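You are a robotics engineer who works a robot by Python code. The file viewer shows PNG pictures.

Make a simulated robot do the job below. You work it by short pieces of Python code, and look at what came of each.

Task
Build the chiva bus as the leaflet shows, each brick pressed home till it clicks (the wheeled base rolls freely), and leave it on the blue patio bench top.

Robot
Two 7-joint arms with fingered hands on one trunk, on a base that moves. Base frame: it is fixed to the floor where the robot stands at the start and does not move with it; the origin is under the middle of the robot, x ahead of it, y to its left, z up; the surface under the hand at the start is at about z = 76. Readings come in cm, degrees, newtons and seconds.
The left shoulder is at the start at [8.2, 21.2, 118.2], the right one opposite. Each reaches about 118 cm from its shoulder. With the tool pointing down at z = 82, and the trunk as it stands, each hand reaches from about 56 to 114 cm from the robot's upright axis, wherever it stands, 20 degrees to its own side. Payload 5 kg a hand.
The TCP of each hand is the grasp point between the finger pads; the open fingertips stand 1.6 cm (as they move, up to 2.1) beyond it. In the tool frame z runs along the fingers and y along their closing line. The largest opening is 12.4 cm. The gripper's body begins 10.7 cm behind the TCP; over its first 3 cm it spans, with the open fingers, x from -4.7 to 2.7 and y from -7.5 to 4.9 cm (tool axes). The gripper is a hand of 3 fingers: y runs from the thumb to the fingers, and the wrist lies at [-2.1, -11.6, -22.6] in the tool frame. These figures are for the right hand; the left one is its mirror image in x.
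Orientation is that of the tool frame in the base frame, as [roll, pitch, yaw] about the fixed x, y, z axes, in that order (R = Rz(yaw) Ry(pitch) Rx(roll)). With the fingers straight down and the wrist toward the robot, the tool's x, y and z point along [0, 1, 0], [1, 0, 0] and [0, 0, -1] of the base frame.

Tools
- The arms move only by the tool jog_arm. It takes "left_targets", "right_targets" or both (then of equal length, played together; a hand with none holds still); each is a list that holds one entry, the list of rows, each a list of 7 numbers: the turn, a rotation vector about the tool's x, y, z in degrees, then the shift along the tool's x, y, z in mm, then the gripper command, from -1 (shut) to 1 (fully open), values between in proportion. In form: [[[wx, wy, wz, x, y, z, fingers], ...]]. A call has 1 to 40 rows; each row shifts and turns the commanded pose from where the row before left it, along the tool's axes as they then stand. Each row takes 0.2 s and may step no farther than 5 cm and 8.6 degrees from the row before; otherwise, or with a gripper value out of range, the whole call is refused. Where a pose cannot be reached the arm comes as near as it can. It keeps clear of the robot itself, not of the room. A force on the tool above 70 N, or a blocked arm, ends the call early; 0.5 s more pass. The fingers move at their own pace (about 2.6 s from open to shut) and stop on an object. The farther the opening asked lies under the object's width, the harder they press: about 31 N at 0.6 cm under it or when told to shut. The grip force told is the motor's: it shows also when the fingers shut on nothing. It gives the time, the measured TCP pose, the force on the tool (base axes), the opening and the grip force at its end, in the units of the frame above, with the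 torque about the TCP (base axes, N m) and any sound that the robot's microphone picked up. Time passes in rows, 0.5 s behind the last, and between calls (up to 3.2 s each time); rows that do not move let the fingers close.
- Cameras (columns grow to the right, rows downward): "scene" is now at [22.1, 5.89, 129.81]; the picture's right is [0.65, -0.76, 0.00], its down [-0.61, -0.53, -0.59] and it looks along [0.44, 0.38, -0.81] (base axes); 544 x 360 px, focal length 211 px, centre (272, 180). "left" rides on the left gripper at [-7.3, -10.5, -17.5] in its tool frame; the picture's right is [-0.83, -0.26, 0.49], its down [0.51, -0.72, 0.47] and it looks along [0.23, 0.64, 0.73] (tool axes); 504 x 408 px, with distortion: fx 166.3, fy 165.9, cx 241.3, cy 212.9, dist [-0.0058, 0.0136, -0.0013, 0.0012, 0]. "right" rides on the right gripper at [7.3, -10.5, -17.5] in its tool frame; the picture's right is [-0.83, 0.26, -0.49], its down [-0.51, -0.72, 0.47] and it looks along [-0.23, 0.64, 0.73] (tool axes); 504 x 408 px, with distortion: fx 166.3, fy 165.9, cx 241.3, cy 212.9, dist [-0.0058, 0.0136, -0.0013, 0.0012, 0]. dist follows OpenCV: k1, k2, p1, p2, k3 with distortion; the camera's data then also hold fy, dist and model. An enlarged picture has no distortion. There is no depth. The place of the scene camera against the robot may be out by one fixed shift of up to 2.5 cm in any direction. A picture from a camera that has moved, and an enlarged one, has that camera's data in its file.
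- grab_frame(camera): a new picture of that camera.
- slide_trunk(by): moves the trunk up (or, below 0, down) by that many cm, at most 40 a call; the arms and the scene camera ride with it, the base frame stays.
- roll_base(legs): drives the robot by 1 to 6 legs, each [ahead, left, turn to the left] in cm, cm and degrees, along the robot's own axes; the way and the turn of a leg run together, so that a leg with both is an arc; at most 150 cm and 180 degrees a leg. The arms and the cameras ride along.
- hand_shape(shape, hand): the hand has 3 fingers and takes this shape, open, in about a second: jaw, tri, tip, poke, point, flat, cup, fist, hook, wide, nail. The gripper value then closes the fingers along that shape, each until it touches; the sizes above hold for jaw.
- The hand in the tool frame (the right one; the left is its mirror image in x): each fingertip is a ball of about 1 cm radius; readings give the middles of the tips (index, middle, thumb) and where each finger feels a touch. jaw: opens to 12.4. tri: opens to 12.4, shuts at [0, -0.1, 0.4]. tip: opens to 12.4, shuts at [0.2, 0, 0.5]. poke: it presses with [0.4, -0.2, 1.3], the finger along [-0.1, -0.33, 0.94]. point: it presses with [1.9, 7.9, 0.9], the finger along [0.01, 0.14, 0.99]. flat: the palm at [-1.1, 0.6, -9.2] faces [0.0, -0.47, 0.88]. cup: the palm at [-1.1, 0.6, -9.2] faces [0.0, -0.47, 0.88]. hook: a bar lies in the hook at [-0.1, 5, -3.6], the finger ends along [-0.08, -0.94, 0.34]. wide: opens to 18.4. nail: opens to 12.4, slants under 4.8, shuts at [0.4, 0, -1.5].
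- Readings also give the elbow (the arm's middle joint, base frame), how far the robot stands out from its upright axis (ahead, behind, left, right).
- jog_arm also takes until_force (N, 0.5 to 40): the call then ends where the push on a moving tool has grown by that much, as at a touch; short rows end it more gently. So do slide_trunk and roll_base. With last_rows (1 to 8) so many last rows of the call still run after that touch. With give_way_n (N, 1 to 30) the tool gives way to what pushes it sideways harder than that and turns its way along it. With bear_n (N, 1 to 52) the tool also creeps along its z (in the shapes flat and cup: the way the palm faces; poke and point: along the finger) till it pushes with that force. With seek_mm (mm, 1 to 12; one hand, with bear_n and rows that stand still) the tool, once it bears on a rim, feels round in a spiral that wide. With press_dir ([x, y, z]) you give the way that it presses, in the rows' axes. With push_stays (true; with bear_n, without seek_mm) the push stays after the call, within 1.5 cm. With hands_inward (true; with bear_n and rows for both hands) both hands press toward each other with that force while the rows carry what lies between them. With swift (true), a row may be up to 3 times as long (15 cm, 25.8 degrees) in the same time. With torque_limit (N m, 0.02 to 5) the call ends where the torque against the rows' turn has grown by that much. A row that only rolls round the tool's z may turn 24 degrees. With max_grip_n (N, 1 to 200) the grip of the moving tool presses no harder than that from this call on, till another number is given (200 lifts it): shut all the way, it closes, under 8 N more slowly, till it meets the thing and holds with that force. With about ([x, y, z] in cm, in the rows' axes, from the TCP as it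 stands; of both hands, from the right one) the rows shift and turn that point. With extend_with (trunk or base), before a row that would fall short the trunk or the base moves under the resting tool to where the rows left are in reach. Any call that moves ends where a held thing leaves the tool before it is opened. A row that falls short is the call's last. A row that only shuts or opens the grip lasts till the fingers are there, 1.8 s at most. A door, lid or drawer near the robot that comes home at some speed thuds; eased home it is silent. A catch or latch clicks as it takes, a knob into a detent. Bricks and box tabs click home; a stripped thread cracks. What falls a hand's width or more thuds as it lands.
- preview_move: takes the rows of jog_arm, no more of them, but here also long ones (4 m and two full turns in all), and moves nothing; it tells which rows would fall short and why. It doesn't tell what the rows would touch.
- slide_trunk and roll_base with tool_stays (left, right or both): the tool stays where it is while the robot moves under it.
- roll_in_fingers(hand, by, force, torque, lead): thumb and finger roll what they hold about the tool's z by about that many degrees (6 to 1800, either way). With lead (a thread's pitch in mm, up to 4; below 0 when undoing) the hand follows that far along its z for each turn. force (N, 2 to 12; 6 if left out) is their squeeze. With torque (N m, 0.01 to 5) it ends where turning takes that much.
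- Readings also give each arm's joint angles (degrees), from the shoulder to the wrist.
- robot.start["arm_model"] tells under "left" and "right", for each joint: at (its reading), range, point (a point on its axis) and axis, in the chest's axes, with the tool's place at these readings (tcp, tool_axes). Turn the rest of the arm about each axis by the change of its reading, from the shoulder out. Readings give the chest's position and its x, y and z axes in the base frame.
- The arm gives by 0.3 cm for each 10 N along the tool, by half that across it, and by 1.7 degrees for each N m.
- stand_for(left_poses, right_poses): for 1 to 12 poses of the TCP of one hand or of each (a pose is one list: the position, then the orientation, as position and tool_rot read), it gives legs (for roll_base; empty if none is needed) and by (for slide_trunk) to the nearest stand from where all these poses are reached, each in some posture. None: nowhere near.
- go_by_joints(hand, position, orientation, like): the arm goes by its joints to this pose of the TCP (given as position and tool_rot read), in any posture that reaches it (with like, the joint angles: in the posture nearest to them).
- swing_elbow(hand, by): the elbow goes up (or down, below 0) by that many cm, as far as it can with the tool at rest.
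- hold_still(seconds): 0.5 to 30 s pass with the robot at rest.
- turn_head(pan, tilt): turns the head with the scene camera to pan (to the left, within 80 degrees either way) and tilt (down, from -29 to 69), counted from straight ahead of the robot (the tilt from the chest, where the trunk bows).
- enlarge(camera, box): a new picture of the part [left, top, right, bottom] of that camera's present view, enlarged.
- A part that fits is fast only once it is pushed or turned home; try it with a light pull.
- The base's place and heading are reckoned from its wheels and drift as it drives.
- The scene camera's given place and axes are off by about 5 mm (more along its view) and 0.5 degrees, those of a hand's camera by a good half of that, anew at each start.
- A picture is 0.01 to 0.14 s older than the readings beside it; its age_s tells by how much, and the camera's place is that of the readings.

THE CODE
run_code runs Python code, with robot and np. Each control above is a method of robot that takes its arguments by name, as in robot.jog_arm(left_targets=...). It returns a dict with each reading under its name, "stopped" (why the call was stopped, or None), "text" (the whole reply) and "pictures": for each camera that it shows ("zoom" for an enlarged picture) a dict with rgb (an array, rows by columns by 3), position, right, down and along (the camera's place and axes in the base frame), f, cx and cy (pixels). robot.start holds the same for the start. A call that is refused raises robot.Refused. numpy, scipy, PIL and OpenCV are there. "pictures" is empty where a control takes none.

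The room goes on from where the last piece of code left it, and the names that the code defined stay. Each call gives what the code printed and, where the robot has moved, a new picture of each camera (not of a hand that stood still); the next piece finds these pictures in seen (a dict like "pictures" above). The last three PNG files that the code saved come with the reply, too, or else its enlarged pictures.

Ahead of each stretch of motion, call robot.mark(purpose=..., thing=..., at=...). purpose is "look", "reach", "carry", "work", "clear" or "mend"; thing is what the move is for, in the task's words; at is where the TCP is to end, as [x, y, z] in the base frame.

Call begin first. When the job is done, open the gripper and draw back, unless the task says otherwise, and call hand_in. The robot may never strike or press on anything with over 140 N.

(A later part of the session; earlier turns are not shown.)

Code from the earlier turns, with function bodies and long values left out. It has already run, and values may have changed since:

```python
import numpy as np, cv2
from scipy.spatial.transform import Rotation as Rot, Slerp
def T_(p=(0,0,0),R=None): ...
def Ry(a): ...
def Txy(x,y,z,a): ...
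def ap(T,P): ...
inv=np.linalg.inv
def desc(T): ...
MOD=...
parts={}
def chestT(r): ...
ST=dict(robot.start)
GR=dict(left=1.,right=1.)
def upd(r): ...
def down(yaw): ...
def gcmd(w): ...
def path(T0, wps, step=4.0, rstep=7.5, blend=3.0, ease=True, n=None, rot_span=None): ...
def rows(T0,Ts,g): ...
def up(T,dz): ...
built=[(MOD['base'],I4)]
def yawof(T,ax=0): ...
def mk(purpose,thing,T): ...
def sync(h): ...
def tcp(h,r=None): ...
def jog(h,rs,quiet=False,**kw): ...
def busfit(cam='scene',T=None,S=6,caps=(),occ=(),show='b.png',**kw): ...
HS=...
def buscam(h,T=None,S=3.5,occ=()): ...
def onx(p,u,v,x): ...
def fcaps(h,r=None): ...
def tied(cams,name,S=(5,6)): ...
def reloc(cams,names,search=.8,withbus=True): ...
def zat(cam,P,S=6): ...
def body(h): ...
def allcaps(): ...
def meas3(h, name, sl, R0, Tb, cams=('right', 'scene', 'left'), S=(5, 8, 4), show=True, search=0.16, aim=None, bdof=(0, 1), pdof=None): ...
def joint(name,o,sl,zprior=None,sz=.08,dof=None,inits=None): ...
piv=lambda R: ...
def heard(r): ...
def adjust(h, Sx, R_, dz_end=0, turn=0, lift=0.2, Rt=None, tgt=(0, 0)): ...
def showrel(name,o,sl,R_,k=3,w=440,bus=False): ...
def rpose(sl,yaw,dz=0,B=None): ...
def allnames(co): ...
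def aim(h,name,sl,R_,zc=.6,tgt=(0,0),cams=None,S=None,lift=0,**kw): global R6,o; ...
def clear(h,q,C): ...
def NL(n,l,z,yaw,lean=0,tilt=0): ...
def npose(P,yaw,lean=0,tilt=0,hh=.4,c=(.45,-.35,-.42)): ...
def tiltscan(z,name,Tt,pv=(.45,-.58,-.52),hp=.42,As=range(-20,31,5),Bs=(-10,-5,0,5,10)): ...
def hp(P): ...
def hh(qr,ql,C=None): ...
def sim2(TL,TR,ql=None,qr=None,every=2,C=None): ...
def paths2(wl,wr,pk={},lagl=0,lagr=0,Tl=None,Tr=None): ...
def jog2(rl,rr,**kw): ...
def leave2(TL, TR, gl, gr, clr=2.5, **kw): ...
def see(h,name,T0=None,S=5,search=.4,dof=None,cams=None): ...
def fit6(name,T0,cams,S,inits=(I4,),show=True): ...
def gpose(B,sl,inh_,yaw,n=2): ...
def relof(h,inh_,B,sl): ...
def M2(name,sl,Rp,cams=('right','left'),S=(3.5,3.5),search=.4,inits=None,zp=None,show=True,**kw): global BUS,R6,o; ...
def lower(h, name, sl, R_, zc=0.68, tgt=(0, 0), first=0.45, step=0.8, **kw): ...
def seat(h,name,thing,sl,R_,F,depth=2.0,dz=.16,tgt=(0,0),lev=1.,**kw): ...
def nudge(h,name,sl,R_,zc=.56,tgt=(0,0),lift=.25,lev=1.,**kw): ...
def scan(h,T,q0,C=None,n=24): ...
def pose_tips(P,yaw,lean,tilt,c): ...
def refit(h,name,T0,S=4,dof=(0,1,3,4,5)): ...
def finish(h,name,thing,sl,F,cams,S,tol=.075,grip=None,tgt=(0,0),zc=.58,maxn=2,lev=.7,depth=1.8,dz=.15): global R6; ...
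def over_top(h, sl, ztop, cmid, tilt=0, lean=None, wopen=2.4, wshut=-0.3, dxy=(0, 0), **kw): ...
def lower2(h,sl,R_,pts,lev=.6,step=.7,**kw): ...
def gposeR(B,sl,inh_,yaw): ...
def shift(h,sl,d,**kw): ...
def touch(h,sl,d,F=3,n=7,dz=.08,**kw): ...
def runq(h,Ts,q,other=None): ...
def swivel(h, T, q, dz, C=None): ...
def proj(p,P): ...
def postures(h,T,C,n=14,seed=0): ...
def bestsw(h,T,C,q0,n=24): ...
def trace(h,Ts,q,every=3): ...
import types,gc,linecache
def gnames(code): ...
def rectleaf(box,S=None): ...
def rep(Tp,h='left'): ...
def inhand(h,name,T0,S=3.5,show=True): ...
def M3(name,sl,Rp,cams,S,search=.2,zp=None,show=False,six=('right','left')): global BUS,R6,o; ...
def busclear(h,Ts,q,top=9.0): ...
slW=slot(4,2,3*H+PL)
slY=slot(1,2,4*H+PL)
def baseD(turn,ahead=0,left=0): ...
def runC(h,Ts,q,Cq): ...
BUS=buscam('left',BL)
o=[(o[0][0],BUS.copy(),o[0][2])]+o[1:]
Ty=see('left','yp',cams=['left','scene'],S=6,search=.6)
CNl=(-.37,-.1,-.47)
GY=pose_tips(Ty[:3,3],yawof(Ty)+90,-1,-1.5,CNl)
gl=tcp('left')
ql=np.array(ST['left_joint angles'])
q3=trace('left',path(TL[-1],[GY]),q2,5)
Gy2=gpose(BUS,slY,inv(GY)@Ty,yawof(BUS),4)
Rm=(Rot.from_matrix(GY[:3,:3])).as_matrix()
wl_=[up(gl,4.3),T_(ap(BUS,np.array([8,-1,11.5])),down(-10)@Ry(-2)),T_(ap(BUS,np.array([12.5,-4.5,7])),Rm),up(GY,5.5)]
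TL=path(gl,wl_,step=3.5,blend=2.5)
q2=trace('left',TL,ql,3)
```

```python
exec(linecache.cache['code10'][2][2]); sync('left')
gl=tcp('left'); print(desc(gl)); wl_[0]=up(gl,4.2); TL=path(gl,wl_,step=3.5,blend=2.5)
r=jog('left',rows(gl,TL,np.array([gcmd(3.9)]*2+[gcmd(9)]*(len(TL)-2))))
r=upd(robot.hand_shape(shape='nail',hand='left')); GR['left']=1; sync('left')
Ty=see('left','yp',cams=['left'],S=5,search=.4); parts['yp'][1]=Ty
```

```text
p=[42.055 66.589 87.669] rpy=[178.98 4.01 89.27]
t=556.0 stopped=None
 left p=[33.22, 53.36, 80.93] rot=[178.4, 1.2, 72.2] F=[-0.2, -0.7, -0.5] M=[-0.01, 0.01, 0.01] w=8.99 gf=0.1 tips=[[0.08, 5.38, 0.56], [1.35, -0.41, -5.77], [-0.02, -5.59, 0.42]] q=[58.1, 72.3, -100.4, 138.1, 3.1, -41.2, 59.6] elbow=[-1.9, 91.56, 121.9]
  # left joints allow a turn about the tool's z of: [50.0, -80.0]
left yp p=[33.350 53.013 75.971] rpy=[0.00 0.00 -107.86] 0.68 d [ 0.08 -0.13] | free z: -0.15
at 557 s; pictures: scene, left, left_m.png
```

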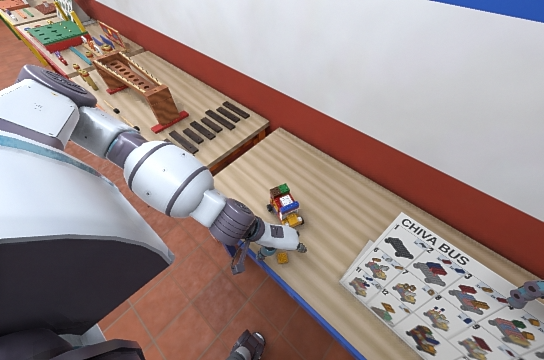

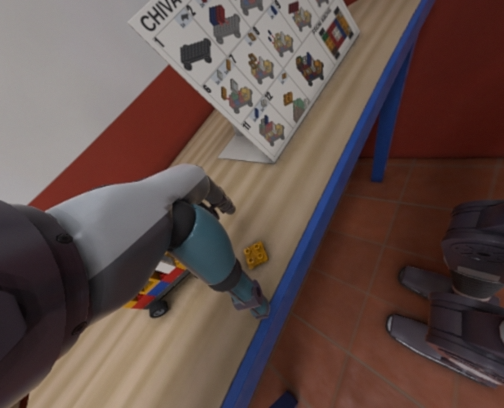

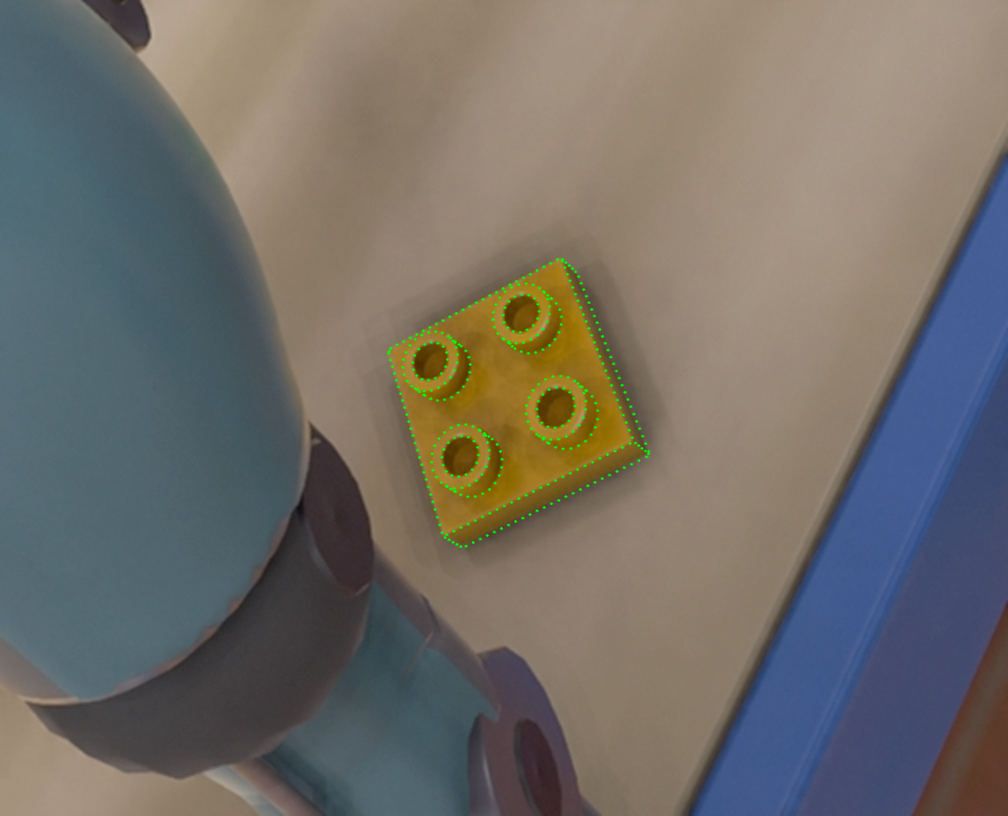

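```python
GY=pose_tips(Ty[:3,3],yawof(Ty)+90,-1,-1.5,CNl); gl=tcp('left')
TL=list(path(gl,[up(GY,2.7)],n=11,ease=False))+[up(GY,2.2),up(GY,1.6),up(GY,1.1),up(GY,.85)]
r=jog('left',rows(gl,TL,gcmd(3.4)))
Ty=see('left','yp',cams=['left'],S=6,search=.3); parts['yp'][1]=Ty
def rep2(Tp,h='left'):
    M=inv(Tp)@tcp(h); print('tips',np.round([ap(M,np.array(f)) for f in np.array(ST[h+'_fingertips'])[[0,2]]],2).tolist())
    if ST[h+'_touch']: print('touch',[np.round(ap(M,np.array(f)),2).tolist() for f in ST[h+'_touch'] if f is not None])
rep2(Ty)
```

```text
t=560.2 stopped=None
 left p=[33.58, 53.53, 76.64] rot=[178.6, 0.9, 72.3] F=[0.0, -0.4, 1.0] M=[0.02, -0.04, 0.02] w=3.5 gf=0.0 tips=[[-0.42, 2.66, -1.43], [1.35, -0.41, -5.77], [-0.33, -2.81, -1.67]] q=[54.3, 69.1, -99.7, 133.0, -0.8, -39.6, 61.5] elbow=[-0.49, 90.92, 119.67]
  # left joints allow a turn about the tool's z of: [50.0, -90.0]
left yp p=[33.406 53.120 75.971] rpy=[0.00 0.00 -107.84] 0.62 d [0.06 0.11] | free z: -0.08
tips [[0.01, 2.82, 2.05], [-0.08, -2.65, 2.16]]
at 560 s; pictures: scene, left, left_m.png
```

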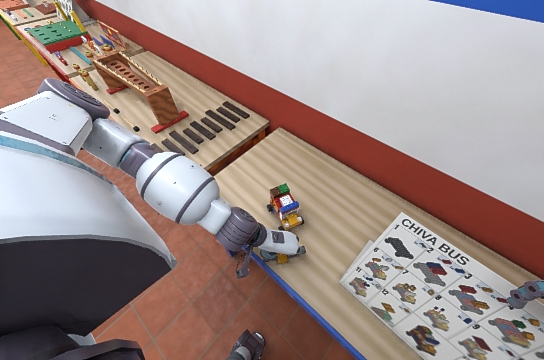

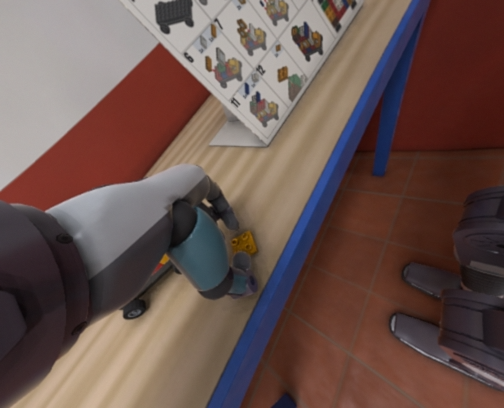

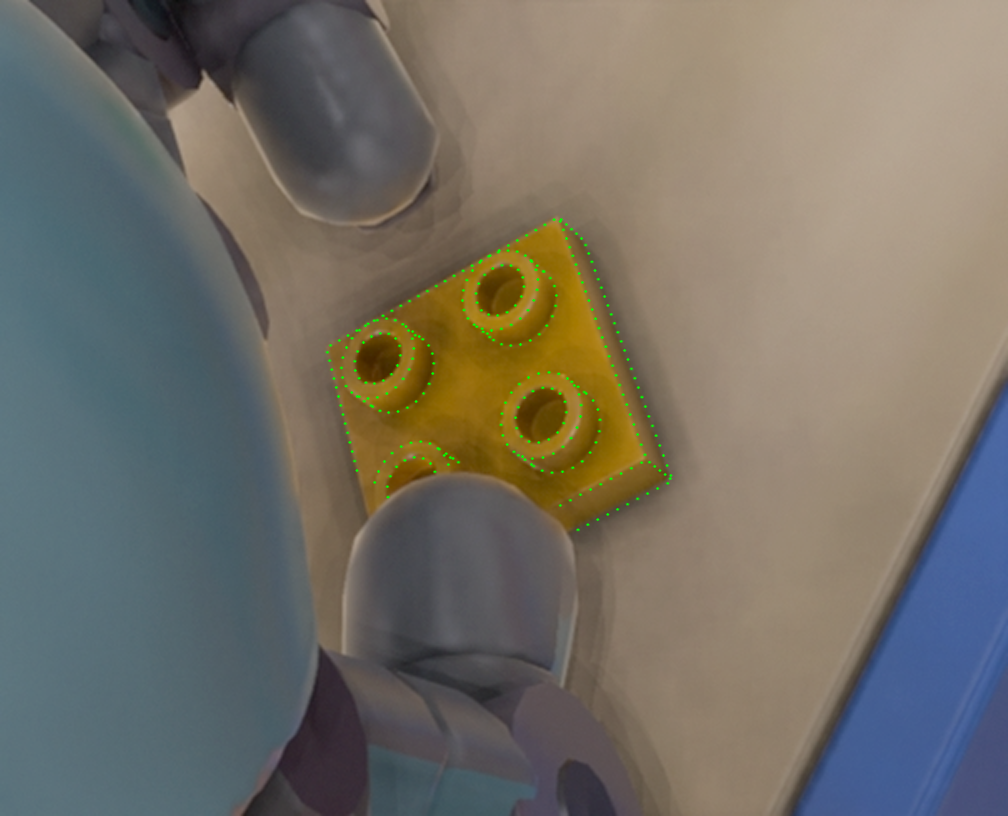

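```python
gl=tcp('left'); g1=T_(Ty[:3,:3]@np.array([.03,-.18,-.3]))@gl
r=jog('left',rows(gl,[g1,up(g1,-.25)]+[up(g1,-.25-.12*k) for k in range(1,9)],GR['left']),until_force=2.5); rep2(Ty)
r=jog('left',[[0,0,0,0,0,0,GR['left']]]*2+[[0,0,0,0,0,0,gcmd(1.2)]]*3,max_grip_n=6,bear_n=3)
Ty=see('left','yp',cams=['left'],S=6,search=.4); rep2(Ty); inhL=inv(tcp('left'))@Ty
```

```text
t=562.4 stopped=stopped in row 9 (left hand): the force on the tool changed by as much as was asked; the commanded pose now lies on the row's line, as far along as the tool got
 left p=[33.44, 53.56, 75.52] rot=[178.6, 0.9, 72.3] F=[-0.3, -0.6, 0.4] M=[0.01, -0.04, -0.01] w=3.51 gf=0.0 tips=[[-0.38, 2.75, -1.43], [1.35, -0.41, -5.77], [-0.19, -2.79, -1.7]] q=[53.1, 68.7, -99.4, 131.8, -2.2, -38.9, 62.1] elbow=[-0.78, 90.77, 118.77]
  # left_touch: [[-0.83, 2.17, -0.41], -, -]
  # left joints allow a turn about the tool's z of: [50.0, -90.0]
  # stopped in row 9 (left hand): the force on the tool changed by as much as was asked; the commanded pose now lies on the row's line, as far along as the tool got
tips [[0.02, 2.54, 1.02], [-0.17, -3.0, 1.15]]
touch [[0.49, 1.98, -0.01]]
t=563.9 stopped=None
 left p=[33.38, 53.45, 75.39] rot=[178.6, 0.9, 72.3] F=[0.6, 0.2, 2.9] M=[0.0, 0.0, -0.05] w=2.75 gf=4.5 tips=[[-0.47, 2.3, -1.52], [1.32, -0.41, -6.28], [-0.33, -2.4, -1.61]] q=[53.0, 68.7, -99.4, 131.7, -2.3, -38.9, 62.1] elbow=[-0.78, 90.77, 118.77]
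  # left_touch: [[-0.4, 1.57, -1.09], -, [-0.15, -1.61, -1.13]]
  # left joints allow a turn about the tool's z of: [50.0, -90.0]
left yp p=[33.180 53.246 75.971] rpy=[0.00 0.00 -108.28] 0.67 d [-0.23  0.13] | free z: -0.08
tips [[0.03, 2.36, 0.98], [-0.07, -2.34, 0.95]]
touch [[-0.02, 1.64, 0.53], [-0.25, -1.54, 0.49]]
at 564 s; pictures: scene, left, left_m.png
```

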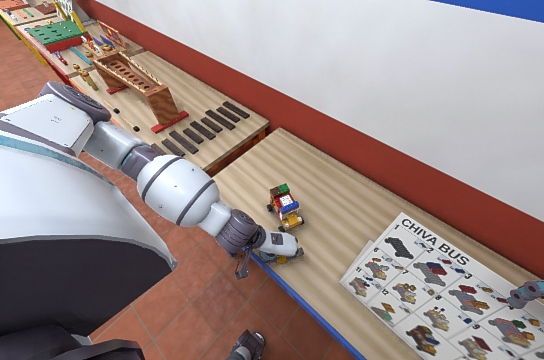

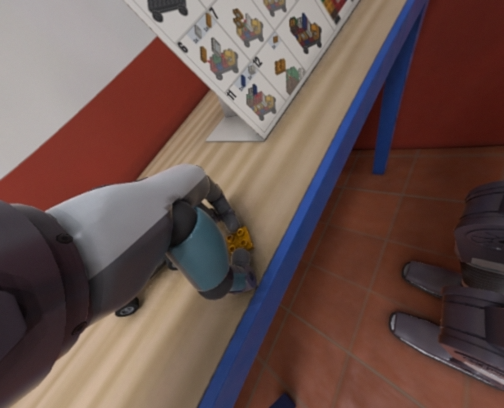

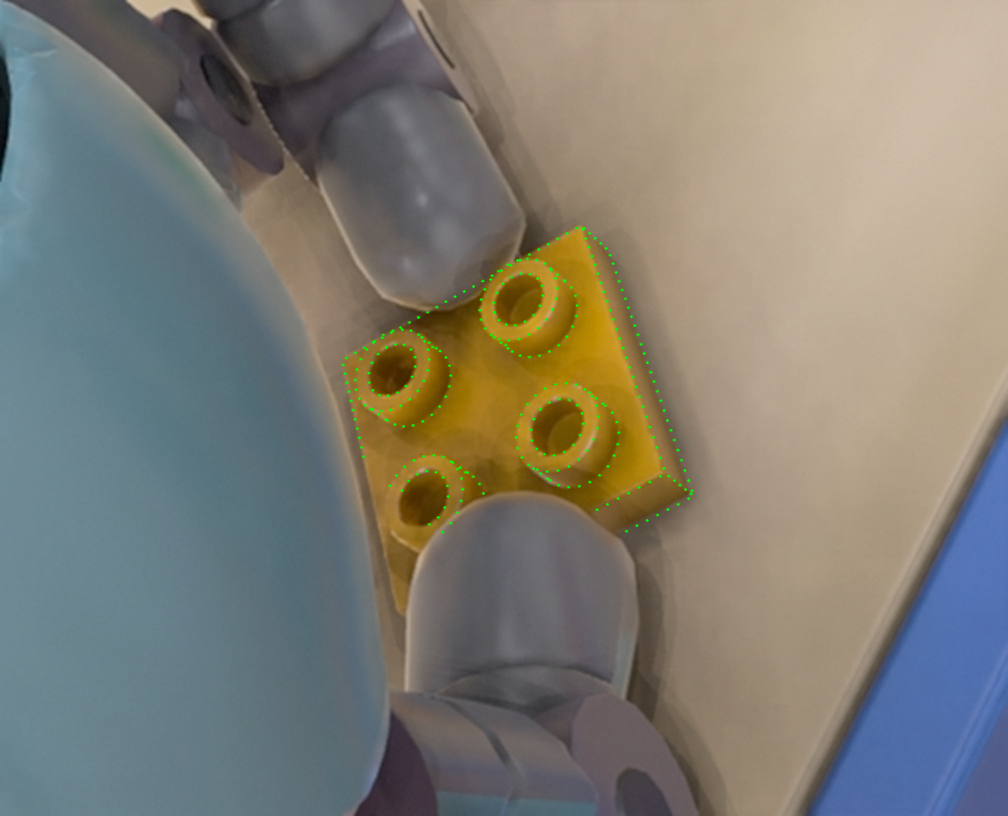

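```python
gl=tcp('left'); mk('carry','yellow 2x2 plate',BUS@slY)
r=jog('left',rows(gl,[up(gl,.3),up(gl,.8),up(gl,1.5),up(gl,2.2)],GR['left']))
Th=inhand('left','yp',tcp('left')@inhL,S=6); print('expected',desc(tcp('left')@inhL)); rep2(Th)
BUS=busfit(du=2.5,show=None,caps=allcaps())
```

```text
t=565.1 stopped=None
 left p=[33.36, 53.33, 77.8] rot=[178.6, 0.8, 72.3] F=[-0.3, -0.1, 0.7] M=[0.02, -0.02, -0.03] w=2.46 gf=5.9 tips=[[-0.54, 2.24, -1.34], [1.23, -0.28, -7.06], [-0.22, -2.44, -1.7]] q=[54.4, 70.1, -98.9, 134.5, 0.4, -40.2, 60.4] elbow=[-1.4, 91.03, 120.24]
  # left_touch: [[0.01, 1.63, -0.52], -, [0.2, -1.53, -0.58]]
  # left joints allow a turn about the tool's z of: [50.0, -90.0]
p=[33.344 53.304 77.880] rpy=[-0.86 6.87 -109.80] 0.67
expected p=[33.261 53.212 78.281] rpy=[-0.00 0.08 -108.21]
tips [[0.01, 2.25, 1.24], [-0.17, -2.45, 1.4]]
touch [[-0.4, 1.65, 0.34], [-0.47, -1.51, 0.26]]
bus p=[41.773 66.198 79.174] rpy=[0.00 0.00 -91.57] [np.float64(0.69), np.float64(0.69), np.float64(0.36), np.float64(0.29)]
at 565 s; pictures: scene, left, left_m.png
```

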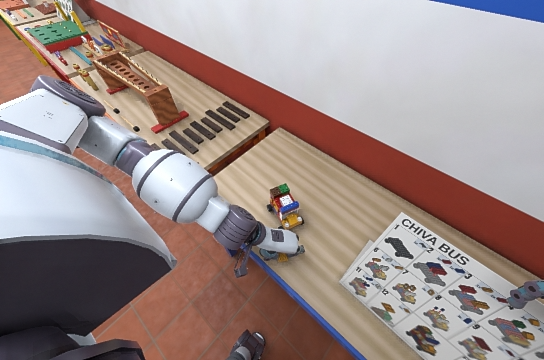

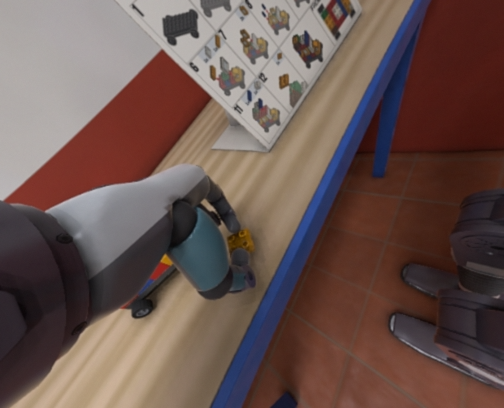

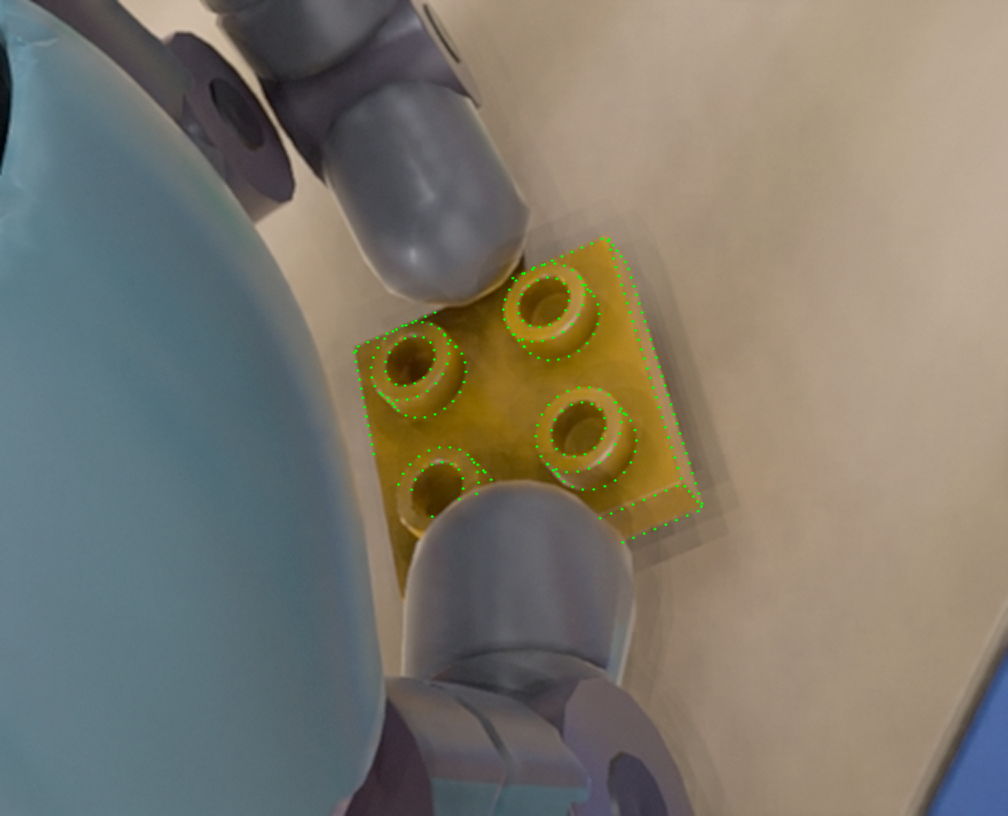

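```python
inhL=inv(tcp('left'))@Th; BL=T_((-.08,.15,0))@BUS
Gy2=gpose(BL,slY,inhL,yawof(BUS),4); print(desc(Gy2),yawof(Gy2,1)); gl=tcp('left'); C=chestT(ST)
wl_=[T_((2.5,-.5,3))@gl,T_(ap(BUS,np.array([12.5,-2,10.5])),down(-35)),T_(ap(BUS,np.array([3,0,12.5])),down(-68)),up(Gy2,3.6),up(Gy2,1.7)]
TL=path(gl,wl_,step=2.8,rstep=6.5,blend=2); print(len(TL)); q4=trace('left',TL,np.array(ST['left_joint angles']),4); print(busclear('left',TL[:-5],ST['left_joint angles']))
print(np.round([(inv(BUS)@T@inhL)[:3,3] for T in TL],1).tolist())
```

```text
p=[42.081 71.095 87.261] rpy=[178.01 7.67 0.35] -89.38116398184395
16
  0 [51. 38.] 79 0.0 [ 56.  70. -99. 135.   3. -41.  59.] (11.0, 'bench/hand') [32. 85.] 120
  4 [55. 36.] 88 0.0 [  76.   71. -102.  138.   36.  -39.   30.] (13.5, 'leaflet/hand') [35. 86.] 126
  8 [60. 42.] 91 0.0 [  88.   73. -105.  128.   87.  -36.  -32.] (17.4, 'leaflet/hand') [35. 87.] 130
  12 [63. 49.] 91 0.0 [  88.   70. -100.  111.  117.  -59.  -76.] (23.5, 'bench/hand') [38. 86.] 129
  15 [65. 52.] 89 0.0 [  87.   66. -100.  103.  120.  -67.  -86.] (21.2, 'bench/hand') [40. 84.] 128
  worst (11.0, 'bench/hand')
(2.8, 'hand')
[[13.3, -7.2, -0.3], [13.5, -5.6, 1.9], [13.3, -4.6, 4.4], [13.1, -3.6, 6.9], [12.8, -2.7, 9.3], [11.8, -2.1, 10.7], [9.9, -1.6, 11.3], [8.1, -1.3, 11.7], [6.2, -0.9, 12.1], [4.3, -0.5, 12.4], [2.3, -0.3, 12.6], [0.2, -0.2, 12.4], [-2.1, -0.2, 12.2], [-4.3, -0.1, 12.0], [-4.9, -0.1, 10.8], [-4.9, -0.1, 10.0]]
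at 565 s; pictures: none, as the robot has not moved
```

```python
mk('carry','yellow 2x2 plate',Gy2)
r=jog('left',rows(gl,TL,GR['left']))
BUS=buscam('left',BL); Th=inhand('left','yp',tcp('left')@inhL,S=6,show=False); inhL=inv(tcp('left'))@Th
Rp=relof('left',inhL,BUS,slY); Rp=Rp@Txy(0,0,0,-90*round(yawof(Rp)/90)); print(desc(Rp))
R6=M3('yp',slY,Rp,('left','scene','right'),(4,9,9),search=.32,show=True,six=())
```

```text
t=568.8 stopped=None
 left p=[41.87, 71.18, 88.73] rot=[178.2, 7.9, 0.7] F=[0.6, 0.0, -0.3] M=[0.01, -0.02, 0.0] w=2.42 gf=5.8 tips=[[-0.4, 2.21, -1.34], [1.24, -0.16, -7.11], [-0.31, -2.46, -1.59]] q=[91.2, 66.1, -105.5, 103.6, 121.8, -65.1, -86.8] elbow=[7.9, 93.23, 129.3]
  # left_touch: [[0.17, 1.52, -0.62], -, [0.19, -1.71, -0.6]]
  # left joints allow a turn about the tool's z of: [120.0, -210.0]
bus left p=[41.682 66.487 79.174] rpy=[0.00 0.00 -91.49] 0.53
p=[41.591 71.388 89.018] rpy=[0.39 2.11 -179.74] 0.77
p=[-0.096 -0.219 1.523] rpy=[2.11 -0.39 1.74]
left rel [-0.09 -0.23  1.52] yaw 1.9 sc 0.77 0.64 | bus p=[41.688 66.486 79.174] rpy=[0.00 0.00 -91.47] dxy/dz [-0.63 -0.29]
scene rel [-0.09 -0.24  1.52] yaw 1.1 sc 0.78 0.37 | bus p=[41.756 66.203 79.174] rpy=[0.00 0.00 -91.61] dxy/dz [ 0.6  -0.34]
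right rel [-0.22 -0.49  1.52] yaw 9.5 sc 0.49 0.46 | bus p=[41.649 66.154 79.174] rpy=[0.00 0.00 -91.57] dxy/dz [1.74 0.38]
  joint p=[-0.097 -0.225 1.535] rpy=[2.72 -0.35 1.78] 0.757
at 569 s; pictures: scene, left, left_m.png, scene_m.png, right_m.png
```

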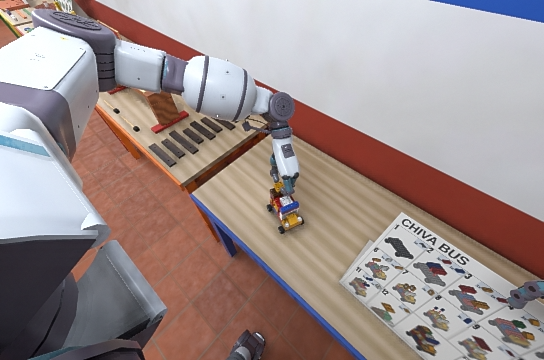

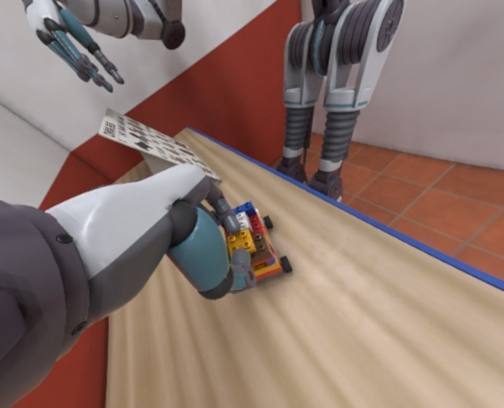

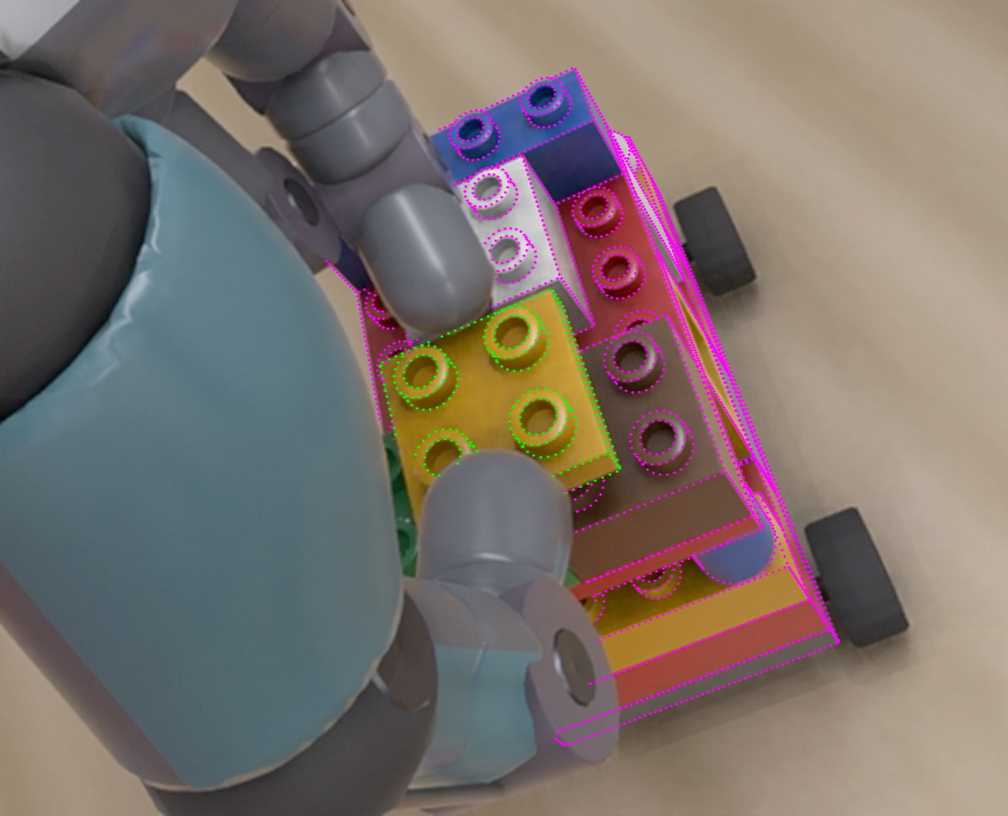

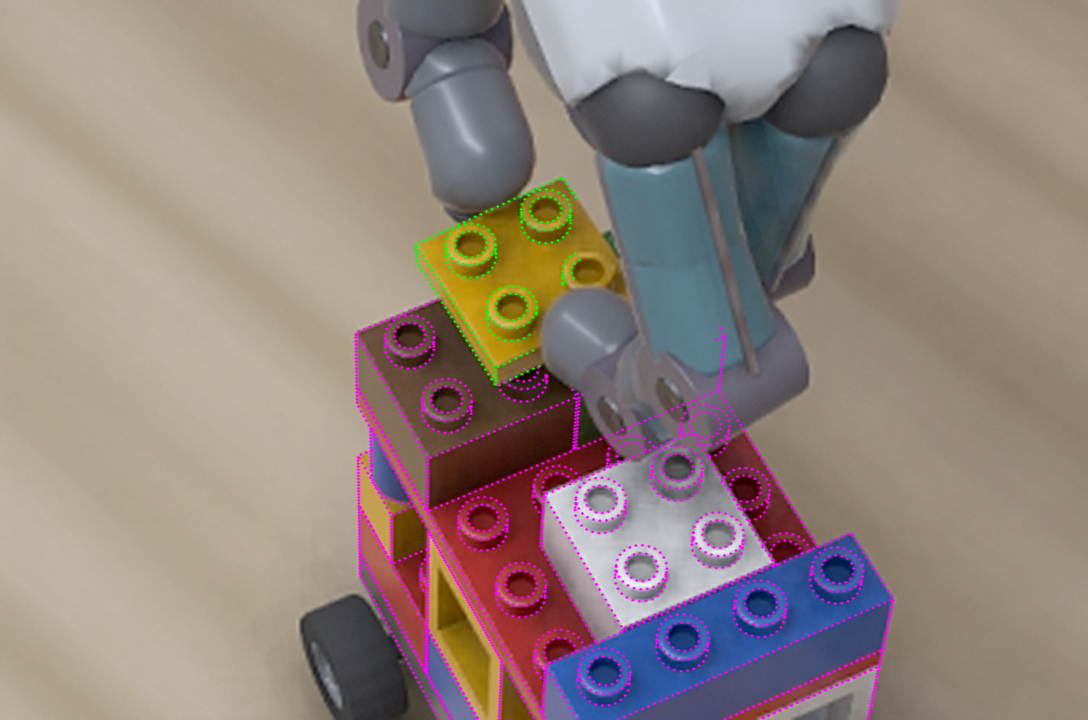

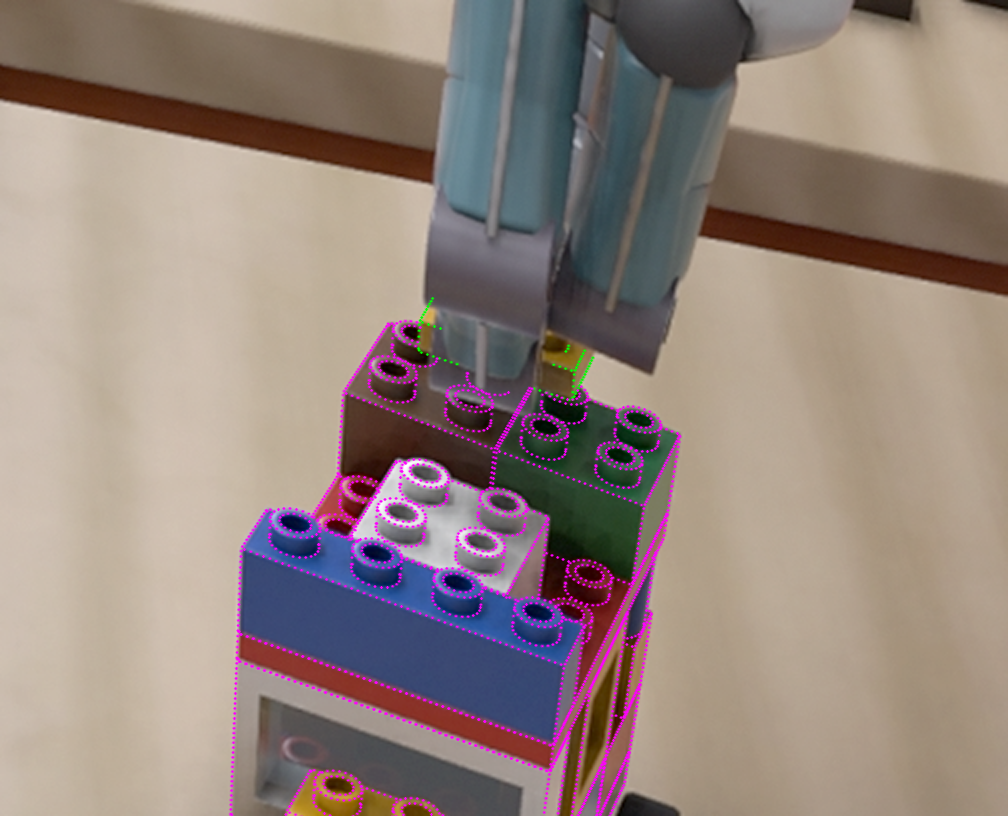

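```python
import inspect
o=[(o[0][0],BUS.copy(),o[0][2])]+o[1:]
mk('carry','yellow 2x2 plate',up(tcp('left'),-.95))
Rp=lower('left','yp',slY,R6,zc=.62,step=.5)
R6=M3('yp',slY,Rp,('left','scene'),(4.5,9),search=.16,six=(),show=True)
print(desc(R6)); print(ST['left_touch'],ST['left_force'])
```

```text
t=569.9 stopped=None
 left p=[42.17, 71.0, 87.83] rot=[178.6, 10.3, -1.5] F=[-0.7, 0.0, -0.5] M=[0.02, -0.01, -0.01] w=2.42 gf=6.1 tips=[[-0.4, 2.21, -1.34], [1.24, -0.16, -7.11], [-0.31, -2.46, -1.59]] q=[92.4, 63.4, -107.7, 101.6, 122.2, -67.0, -86.9] elbow=[10.11, 92.77, 129.4]
  # left_touch: [[0.19, 1.52, -0.64], -, [0.17, -1.65, -0.6]]
  # left joints allow a turn about the tool's z of: [120.0, -220.0]
  by arm p=[0.170 0.025 0.739] rpy=[0.12 0.09 -0.46]
left rel [ 0.   -0.    0.74] yaw -0.1 sc 0.79 0.68 | bus p=[41.694 66.319 79.174] rpy=[0.00 0.00 -91.68] dxy/dz [-0.63 -0.22]
scene rel [ 0.21 -0.03  0.74] yaw -1.2 sc 0.8 0.37 | bus p=[41.762 66.206 79.174] rpy=[0.00 0.00 -91.58] dxy/dz [ 0.59 -0.33]
  joint p=[0.118 0.022 0.569] rpy=[-0.17 -0.60 -0.53] 0.801
p=[0.118 0.022 0.569] rpy=[-0.17 -0.60 -0.53]
[[0.19, 1.52, -0.64], None, [0.17, -1.65, -0.6]] [-0.7, 0.0, -0.5]
at 570 s; pictures: scene, left, left_m.png, scene_m.png
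```

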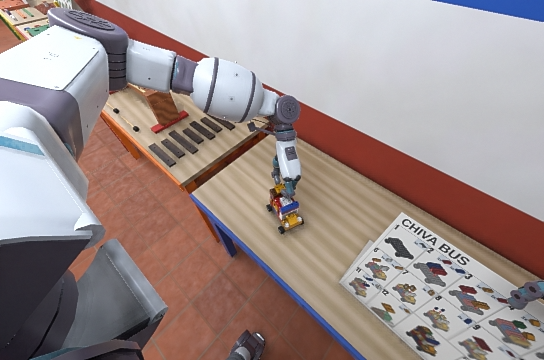

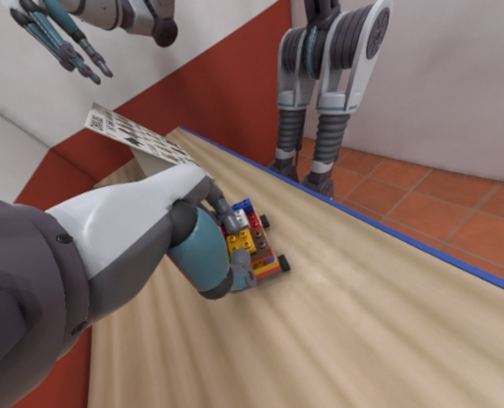

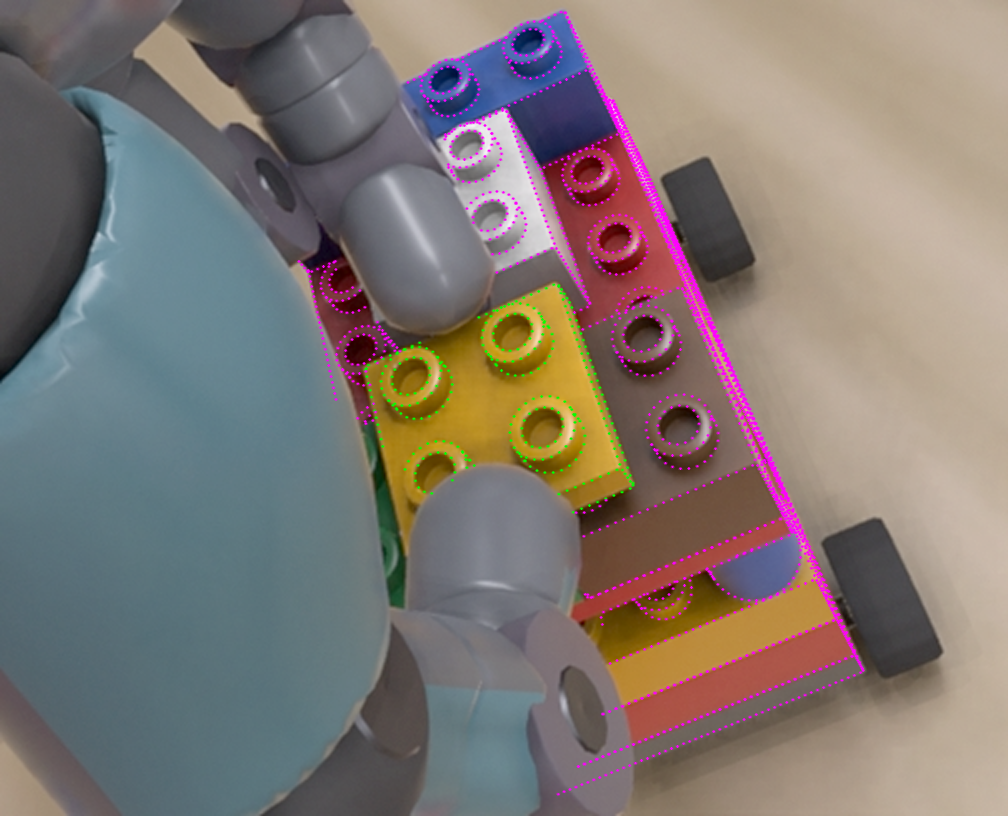

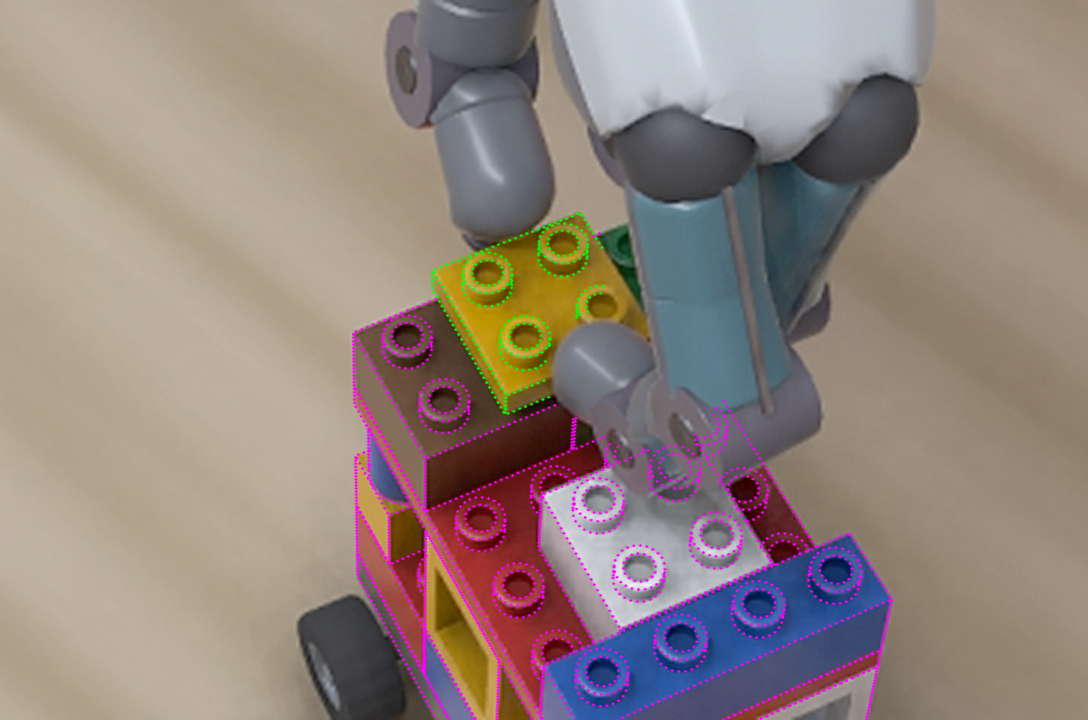

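```python
mk('carry','yellow 2x2 plate',up(tcp('left'),-.3))
dd=touch('left',slY,(-.115,-.02,-.04),F=3,n=6,dz=.07)
Rp=T_(dd)@R6
R6=M3('yp',slY,Rp,('left','scene'),(4.5,9),search=.16,six=(),show=True)
print(desc(R6)); print(ST['left_touch'],ST['left_force'])
```

```text
t=572.0 stopped=stopped in row 7 (left hand): the force on the tool changed by as much as was asked; the commanded pose now lies on the row's line, as far along as the tool got
 left p=[42.14, 71.04, 87.68] rot=[178.6, 10.3, -1.5] F=[-1.1, -0.6, -1.0] M=[-0.01, 0.0, -0.02] w=2.42 gf=6.2 tips=[[-0.52, 2.21, -1.36], [1.24, -0.16, -7.11], [-0.31, -2.46, -1.59]] q=[92.1, 63.3, -107.5, 101.4, 122.1, -67.0, -87.1] elbow=[10.16, 92.98, 128.98]
  # left_touch: [[0.1, 1.48, -0.61], -, [0.19, -1.73, -0.57]]
  # left joints allow a turn about the tool's z of: [120.0, -220.0]
  # stopped in row 7 (left hand): the force on the tool changed by as much as was asked; the commanded pose now lies on the row's line, as far along as the tool got
[]
  moved [-0.13  0.04 -0.21]
left rel [-0.02 -0.    0.36] yaw 0.6 sc 0.8 0.68 | bus p=[41.763 66.308 79.174] rpy=[0.00 0.00 -91.65] dxy/dz [-0.63 -0.22]
scene rel [ 0.01 -0.    0.36] yaw -0.3 sc 0.8 0.38 | bus p=[41.819 66.186 79.174] rpy=[0.00 0.00 -91.71] dxy/dz [ 0.59 -0.33]
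  joint p=[-0.000 -0.005 0.335] rpy=[-0.75 -0.92 0.09] 0.808
p=[-0.000 -0.005 0.335] rpy=[-0.75 -0.92 0.09]
[[0.1, 1.48, -0.61], None, [0.19, -1.73, -0.57]] [-1.1, -0.6, -1.0]
at 572 s; pictures: scene, left_m.png, scene_m.png
```

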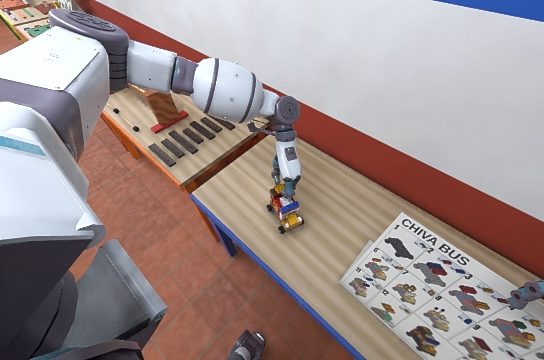

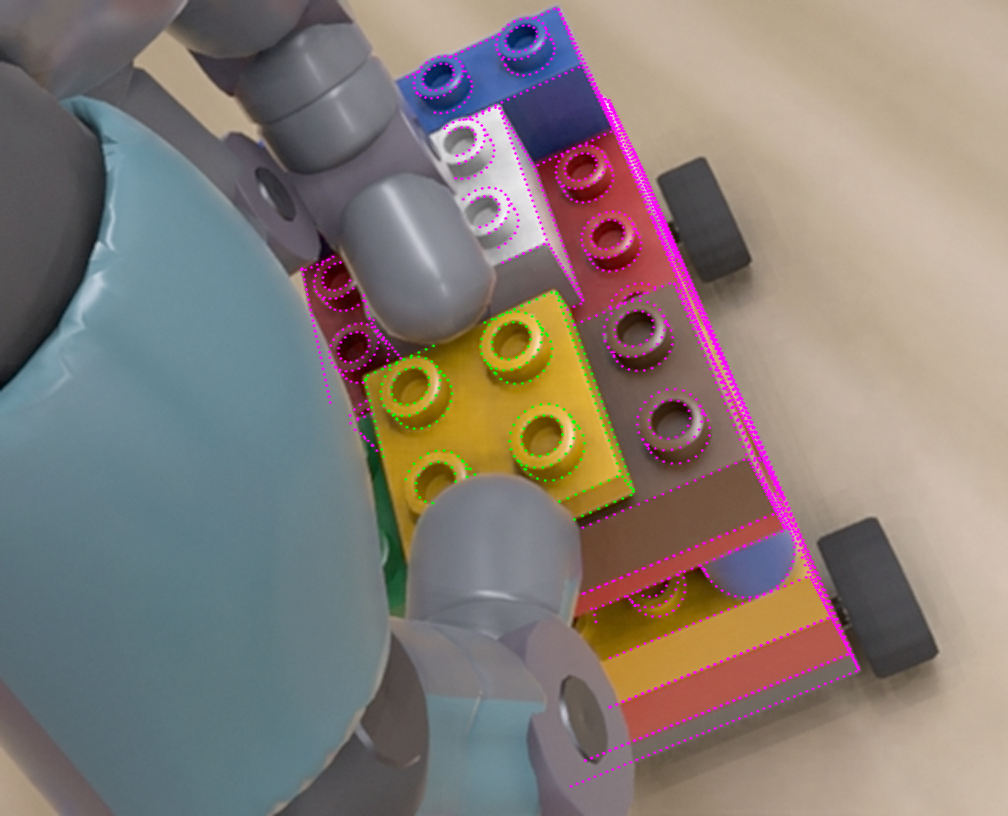

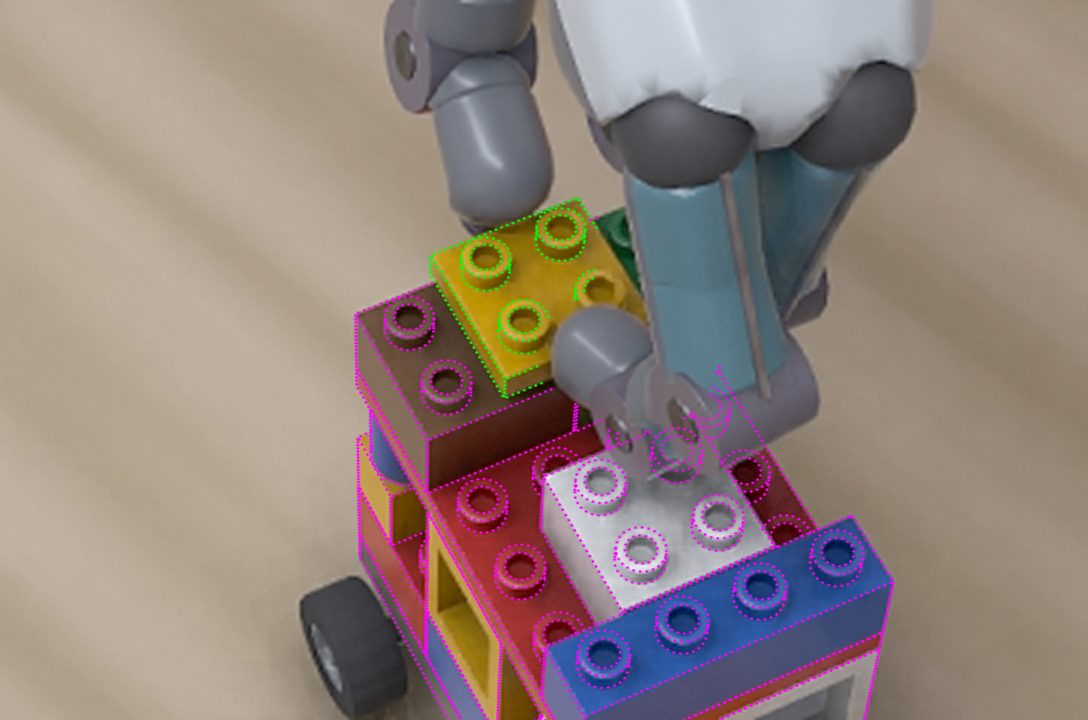

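```python
g0=tcp('left'); Sx=o[0][1]@slY
print([k for k in ST.keys() if k.startswith('left')])
for nm,p in [('idx',ST['left_tips'][0]),('thb',ST['left_tips'][2]),('t0',ST['left_touch'][0]),('t2',ST['left_touch'][2])]:
    print(nm,np.round(ap(inv(Sx)@g0,np.array(p,float)),2))
print(np.round((inv(Sx)@g0)[:3,:3],3))
try: print(HS if len(str(HS))<2500 else str(HS)[:2500])
except Exception as e: print(e)
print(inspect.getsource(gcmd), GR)
```

```text
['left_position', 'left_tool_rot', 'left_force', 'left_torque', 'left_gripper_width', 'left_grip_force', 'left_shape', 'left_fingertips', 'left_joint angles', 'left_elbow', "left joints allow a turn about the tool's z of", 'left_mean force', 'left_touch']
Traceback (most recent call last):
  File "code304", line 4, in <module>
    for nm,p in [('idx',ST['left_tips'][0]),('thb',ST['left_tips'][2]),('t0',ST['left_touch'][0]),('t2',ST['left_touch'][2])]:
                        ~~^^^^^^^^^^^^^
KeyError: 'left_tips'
at 572 s; pictures: none, as the robot has not moved
```

```python
tp=ST['left_fingertips']; print(tp)
for nm,p in [('idx',tp[0]),('thb',tp[2]),('t0',ST['left_touch'][0]),('t2',ST['left_touch'][2])]:
    print(nm,np.round(ap(inv(Sx)@g0,np.array(p,float)),2))
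print(np.round((inv(Sx)@g0)[:3,:3],3))
s=str(HS); print(s[:1500])
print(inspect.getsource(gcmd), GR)
```

```text
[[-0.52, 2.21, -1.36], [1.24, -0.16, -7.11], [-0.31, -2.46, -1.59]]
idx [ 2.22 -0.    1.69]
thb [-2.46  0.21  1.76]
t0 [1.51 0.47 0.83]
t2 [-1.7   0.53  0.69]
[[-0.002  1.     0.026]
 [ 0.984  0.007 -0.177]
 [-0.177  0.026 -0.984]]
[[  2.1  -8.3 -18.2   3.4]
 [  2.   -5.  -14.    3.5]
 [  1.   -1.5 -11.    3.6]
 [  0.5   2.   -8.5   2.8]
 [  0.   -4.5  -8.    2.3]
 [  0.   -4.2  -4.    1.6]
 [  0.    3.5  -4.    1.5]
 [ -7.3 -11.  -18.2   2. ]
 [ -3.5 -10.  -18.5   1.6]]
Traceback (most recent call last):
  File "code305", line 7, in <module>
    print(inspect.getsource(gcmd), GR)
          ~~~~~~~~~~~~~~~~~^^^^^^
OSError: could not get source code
at 572 s; pictures: none, as the robot has not moved
```

```python
g0=tcp('left'); Sx=o[0][1]@slY
g1=T_(Sx[:3,:3]@np.array([.12,-.08,1.25]))@g0
mk('reach','yellow 2x2 plate',g1)
Ts=path(g0,[up(g0,.6),g1],step=.9,rstep=4,blend=.2)
r=jog('left',[[0,0,0,0,0,0,gcmd(3.2)]]+rows(g0,Ts,gcmd(3.2))+[[0,0,0,0,0,0,gcmd(-.3)]],max_grip_n=200)
g0=tcp('left'); tp=ST['left_fingertips']
for nm,p in [('idx',tp[0]),('thb',tp[2])]:
    print(nm,np.round(ap(inv(Sx)@g0,np.array(p,float)),2))
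R6=M3('yp',slY,Txy(0,0,.33,0),('left','scene'),(4.5,9),search=.16,six=(),show=True)
```

```text
t=575.6 stopped=None
 left p=[42.04, 70.72, 88.98] rot=[178.6, 10.2, -1.5] F=[0.0, 1.1, 0.5] M=[0.02, -0.02, 0.02] w=0.0 gf=27.6 tips=[[-0.57, 0.66, -1.39], [1.19, -0.34, -5.77], [-0.32, -1.0, -1.6]] q=[92.7, 63.9, -106.9, 102.4, 122.1, -67.8, -86.1] elbow=[9.71, 92.69, 129.47]
  # left joints allow a turn about the tool's z of: [120.0, -210.0]
idx [ 0.84 -0.07  2.91]
thb [-0.83  0.2   3.03]
left rel [-0.02 -0.    0.33] yaw 0.2 sc 0.71 0.68 | bus p=[41.759 66.306 79.174] rpy=[0.00 0.00 -91.66] dxy/dz [-0.58 -0.2 ]
scene rel [-0.02  0.    0.33] yaw -0.5 sc 0.62 0.39 | bus p=[41.816 66.170 79.174] rpy=[0.00 0.00 -91.71] dxy/dz [ 0.59 -0.33]
  joint p=[0.001 -0.023 0.326] rpy=[-0.91 -0.94 -0.29] 0.676
at 576 s; pictures: scene, left, left_m.png, scene_m.png
```

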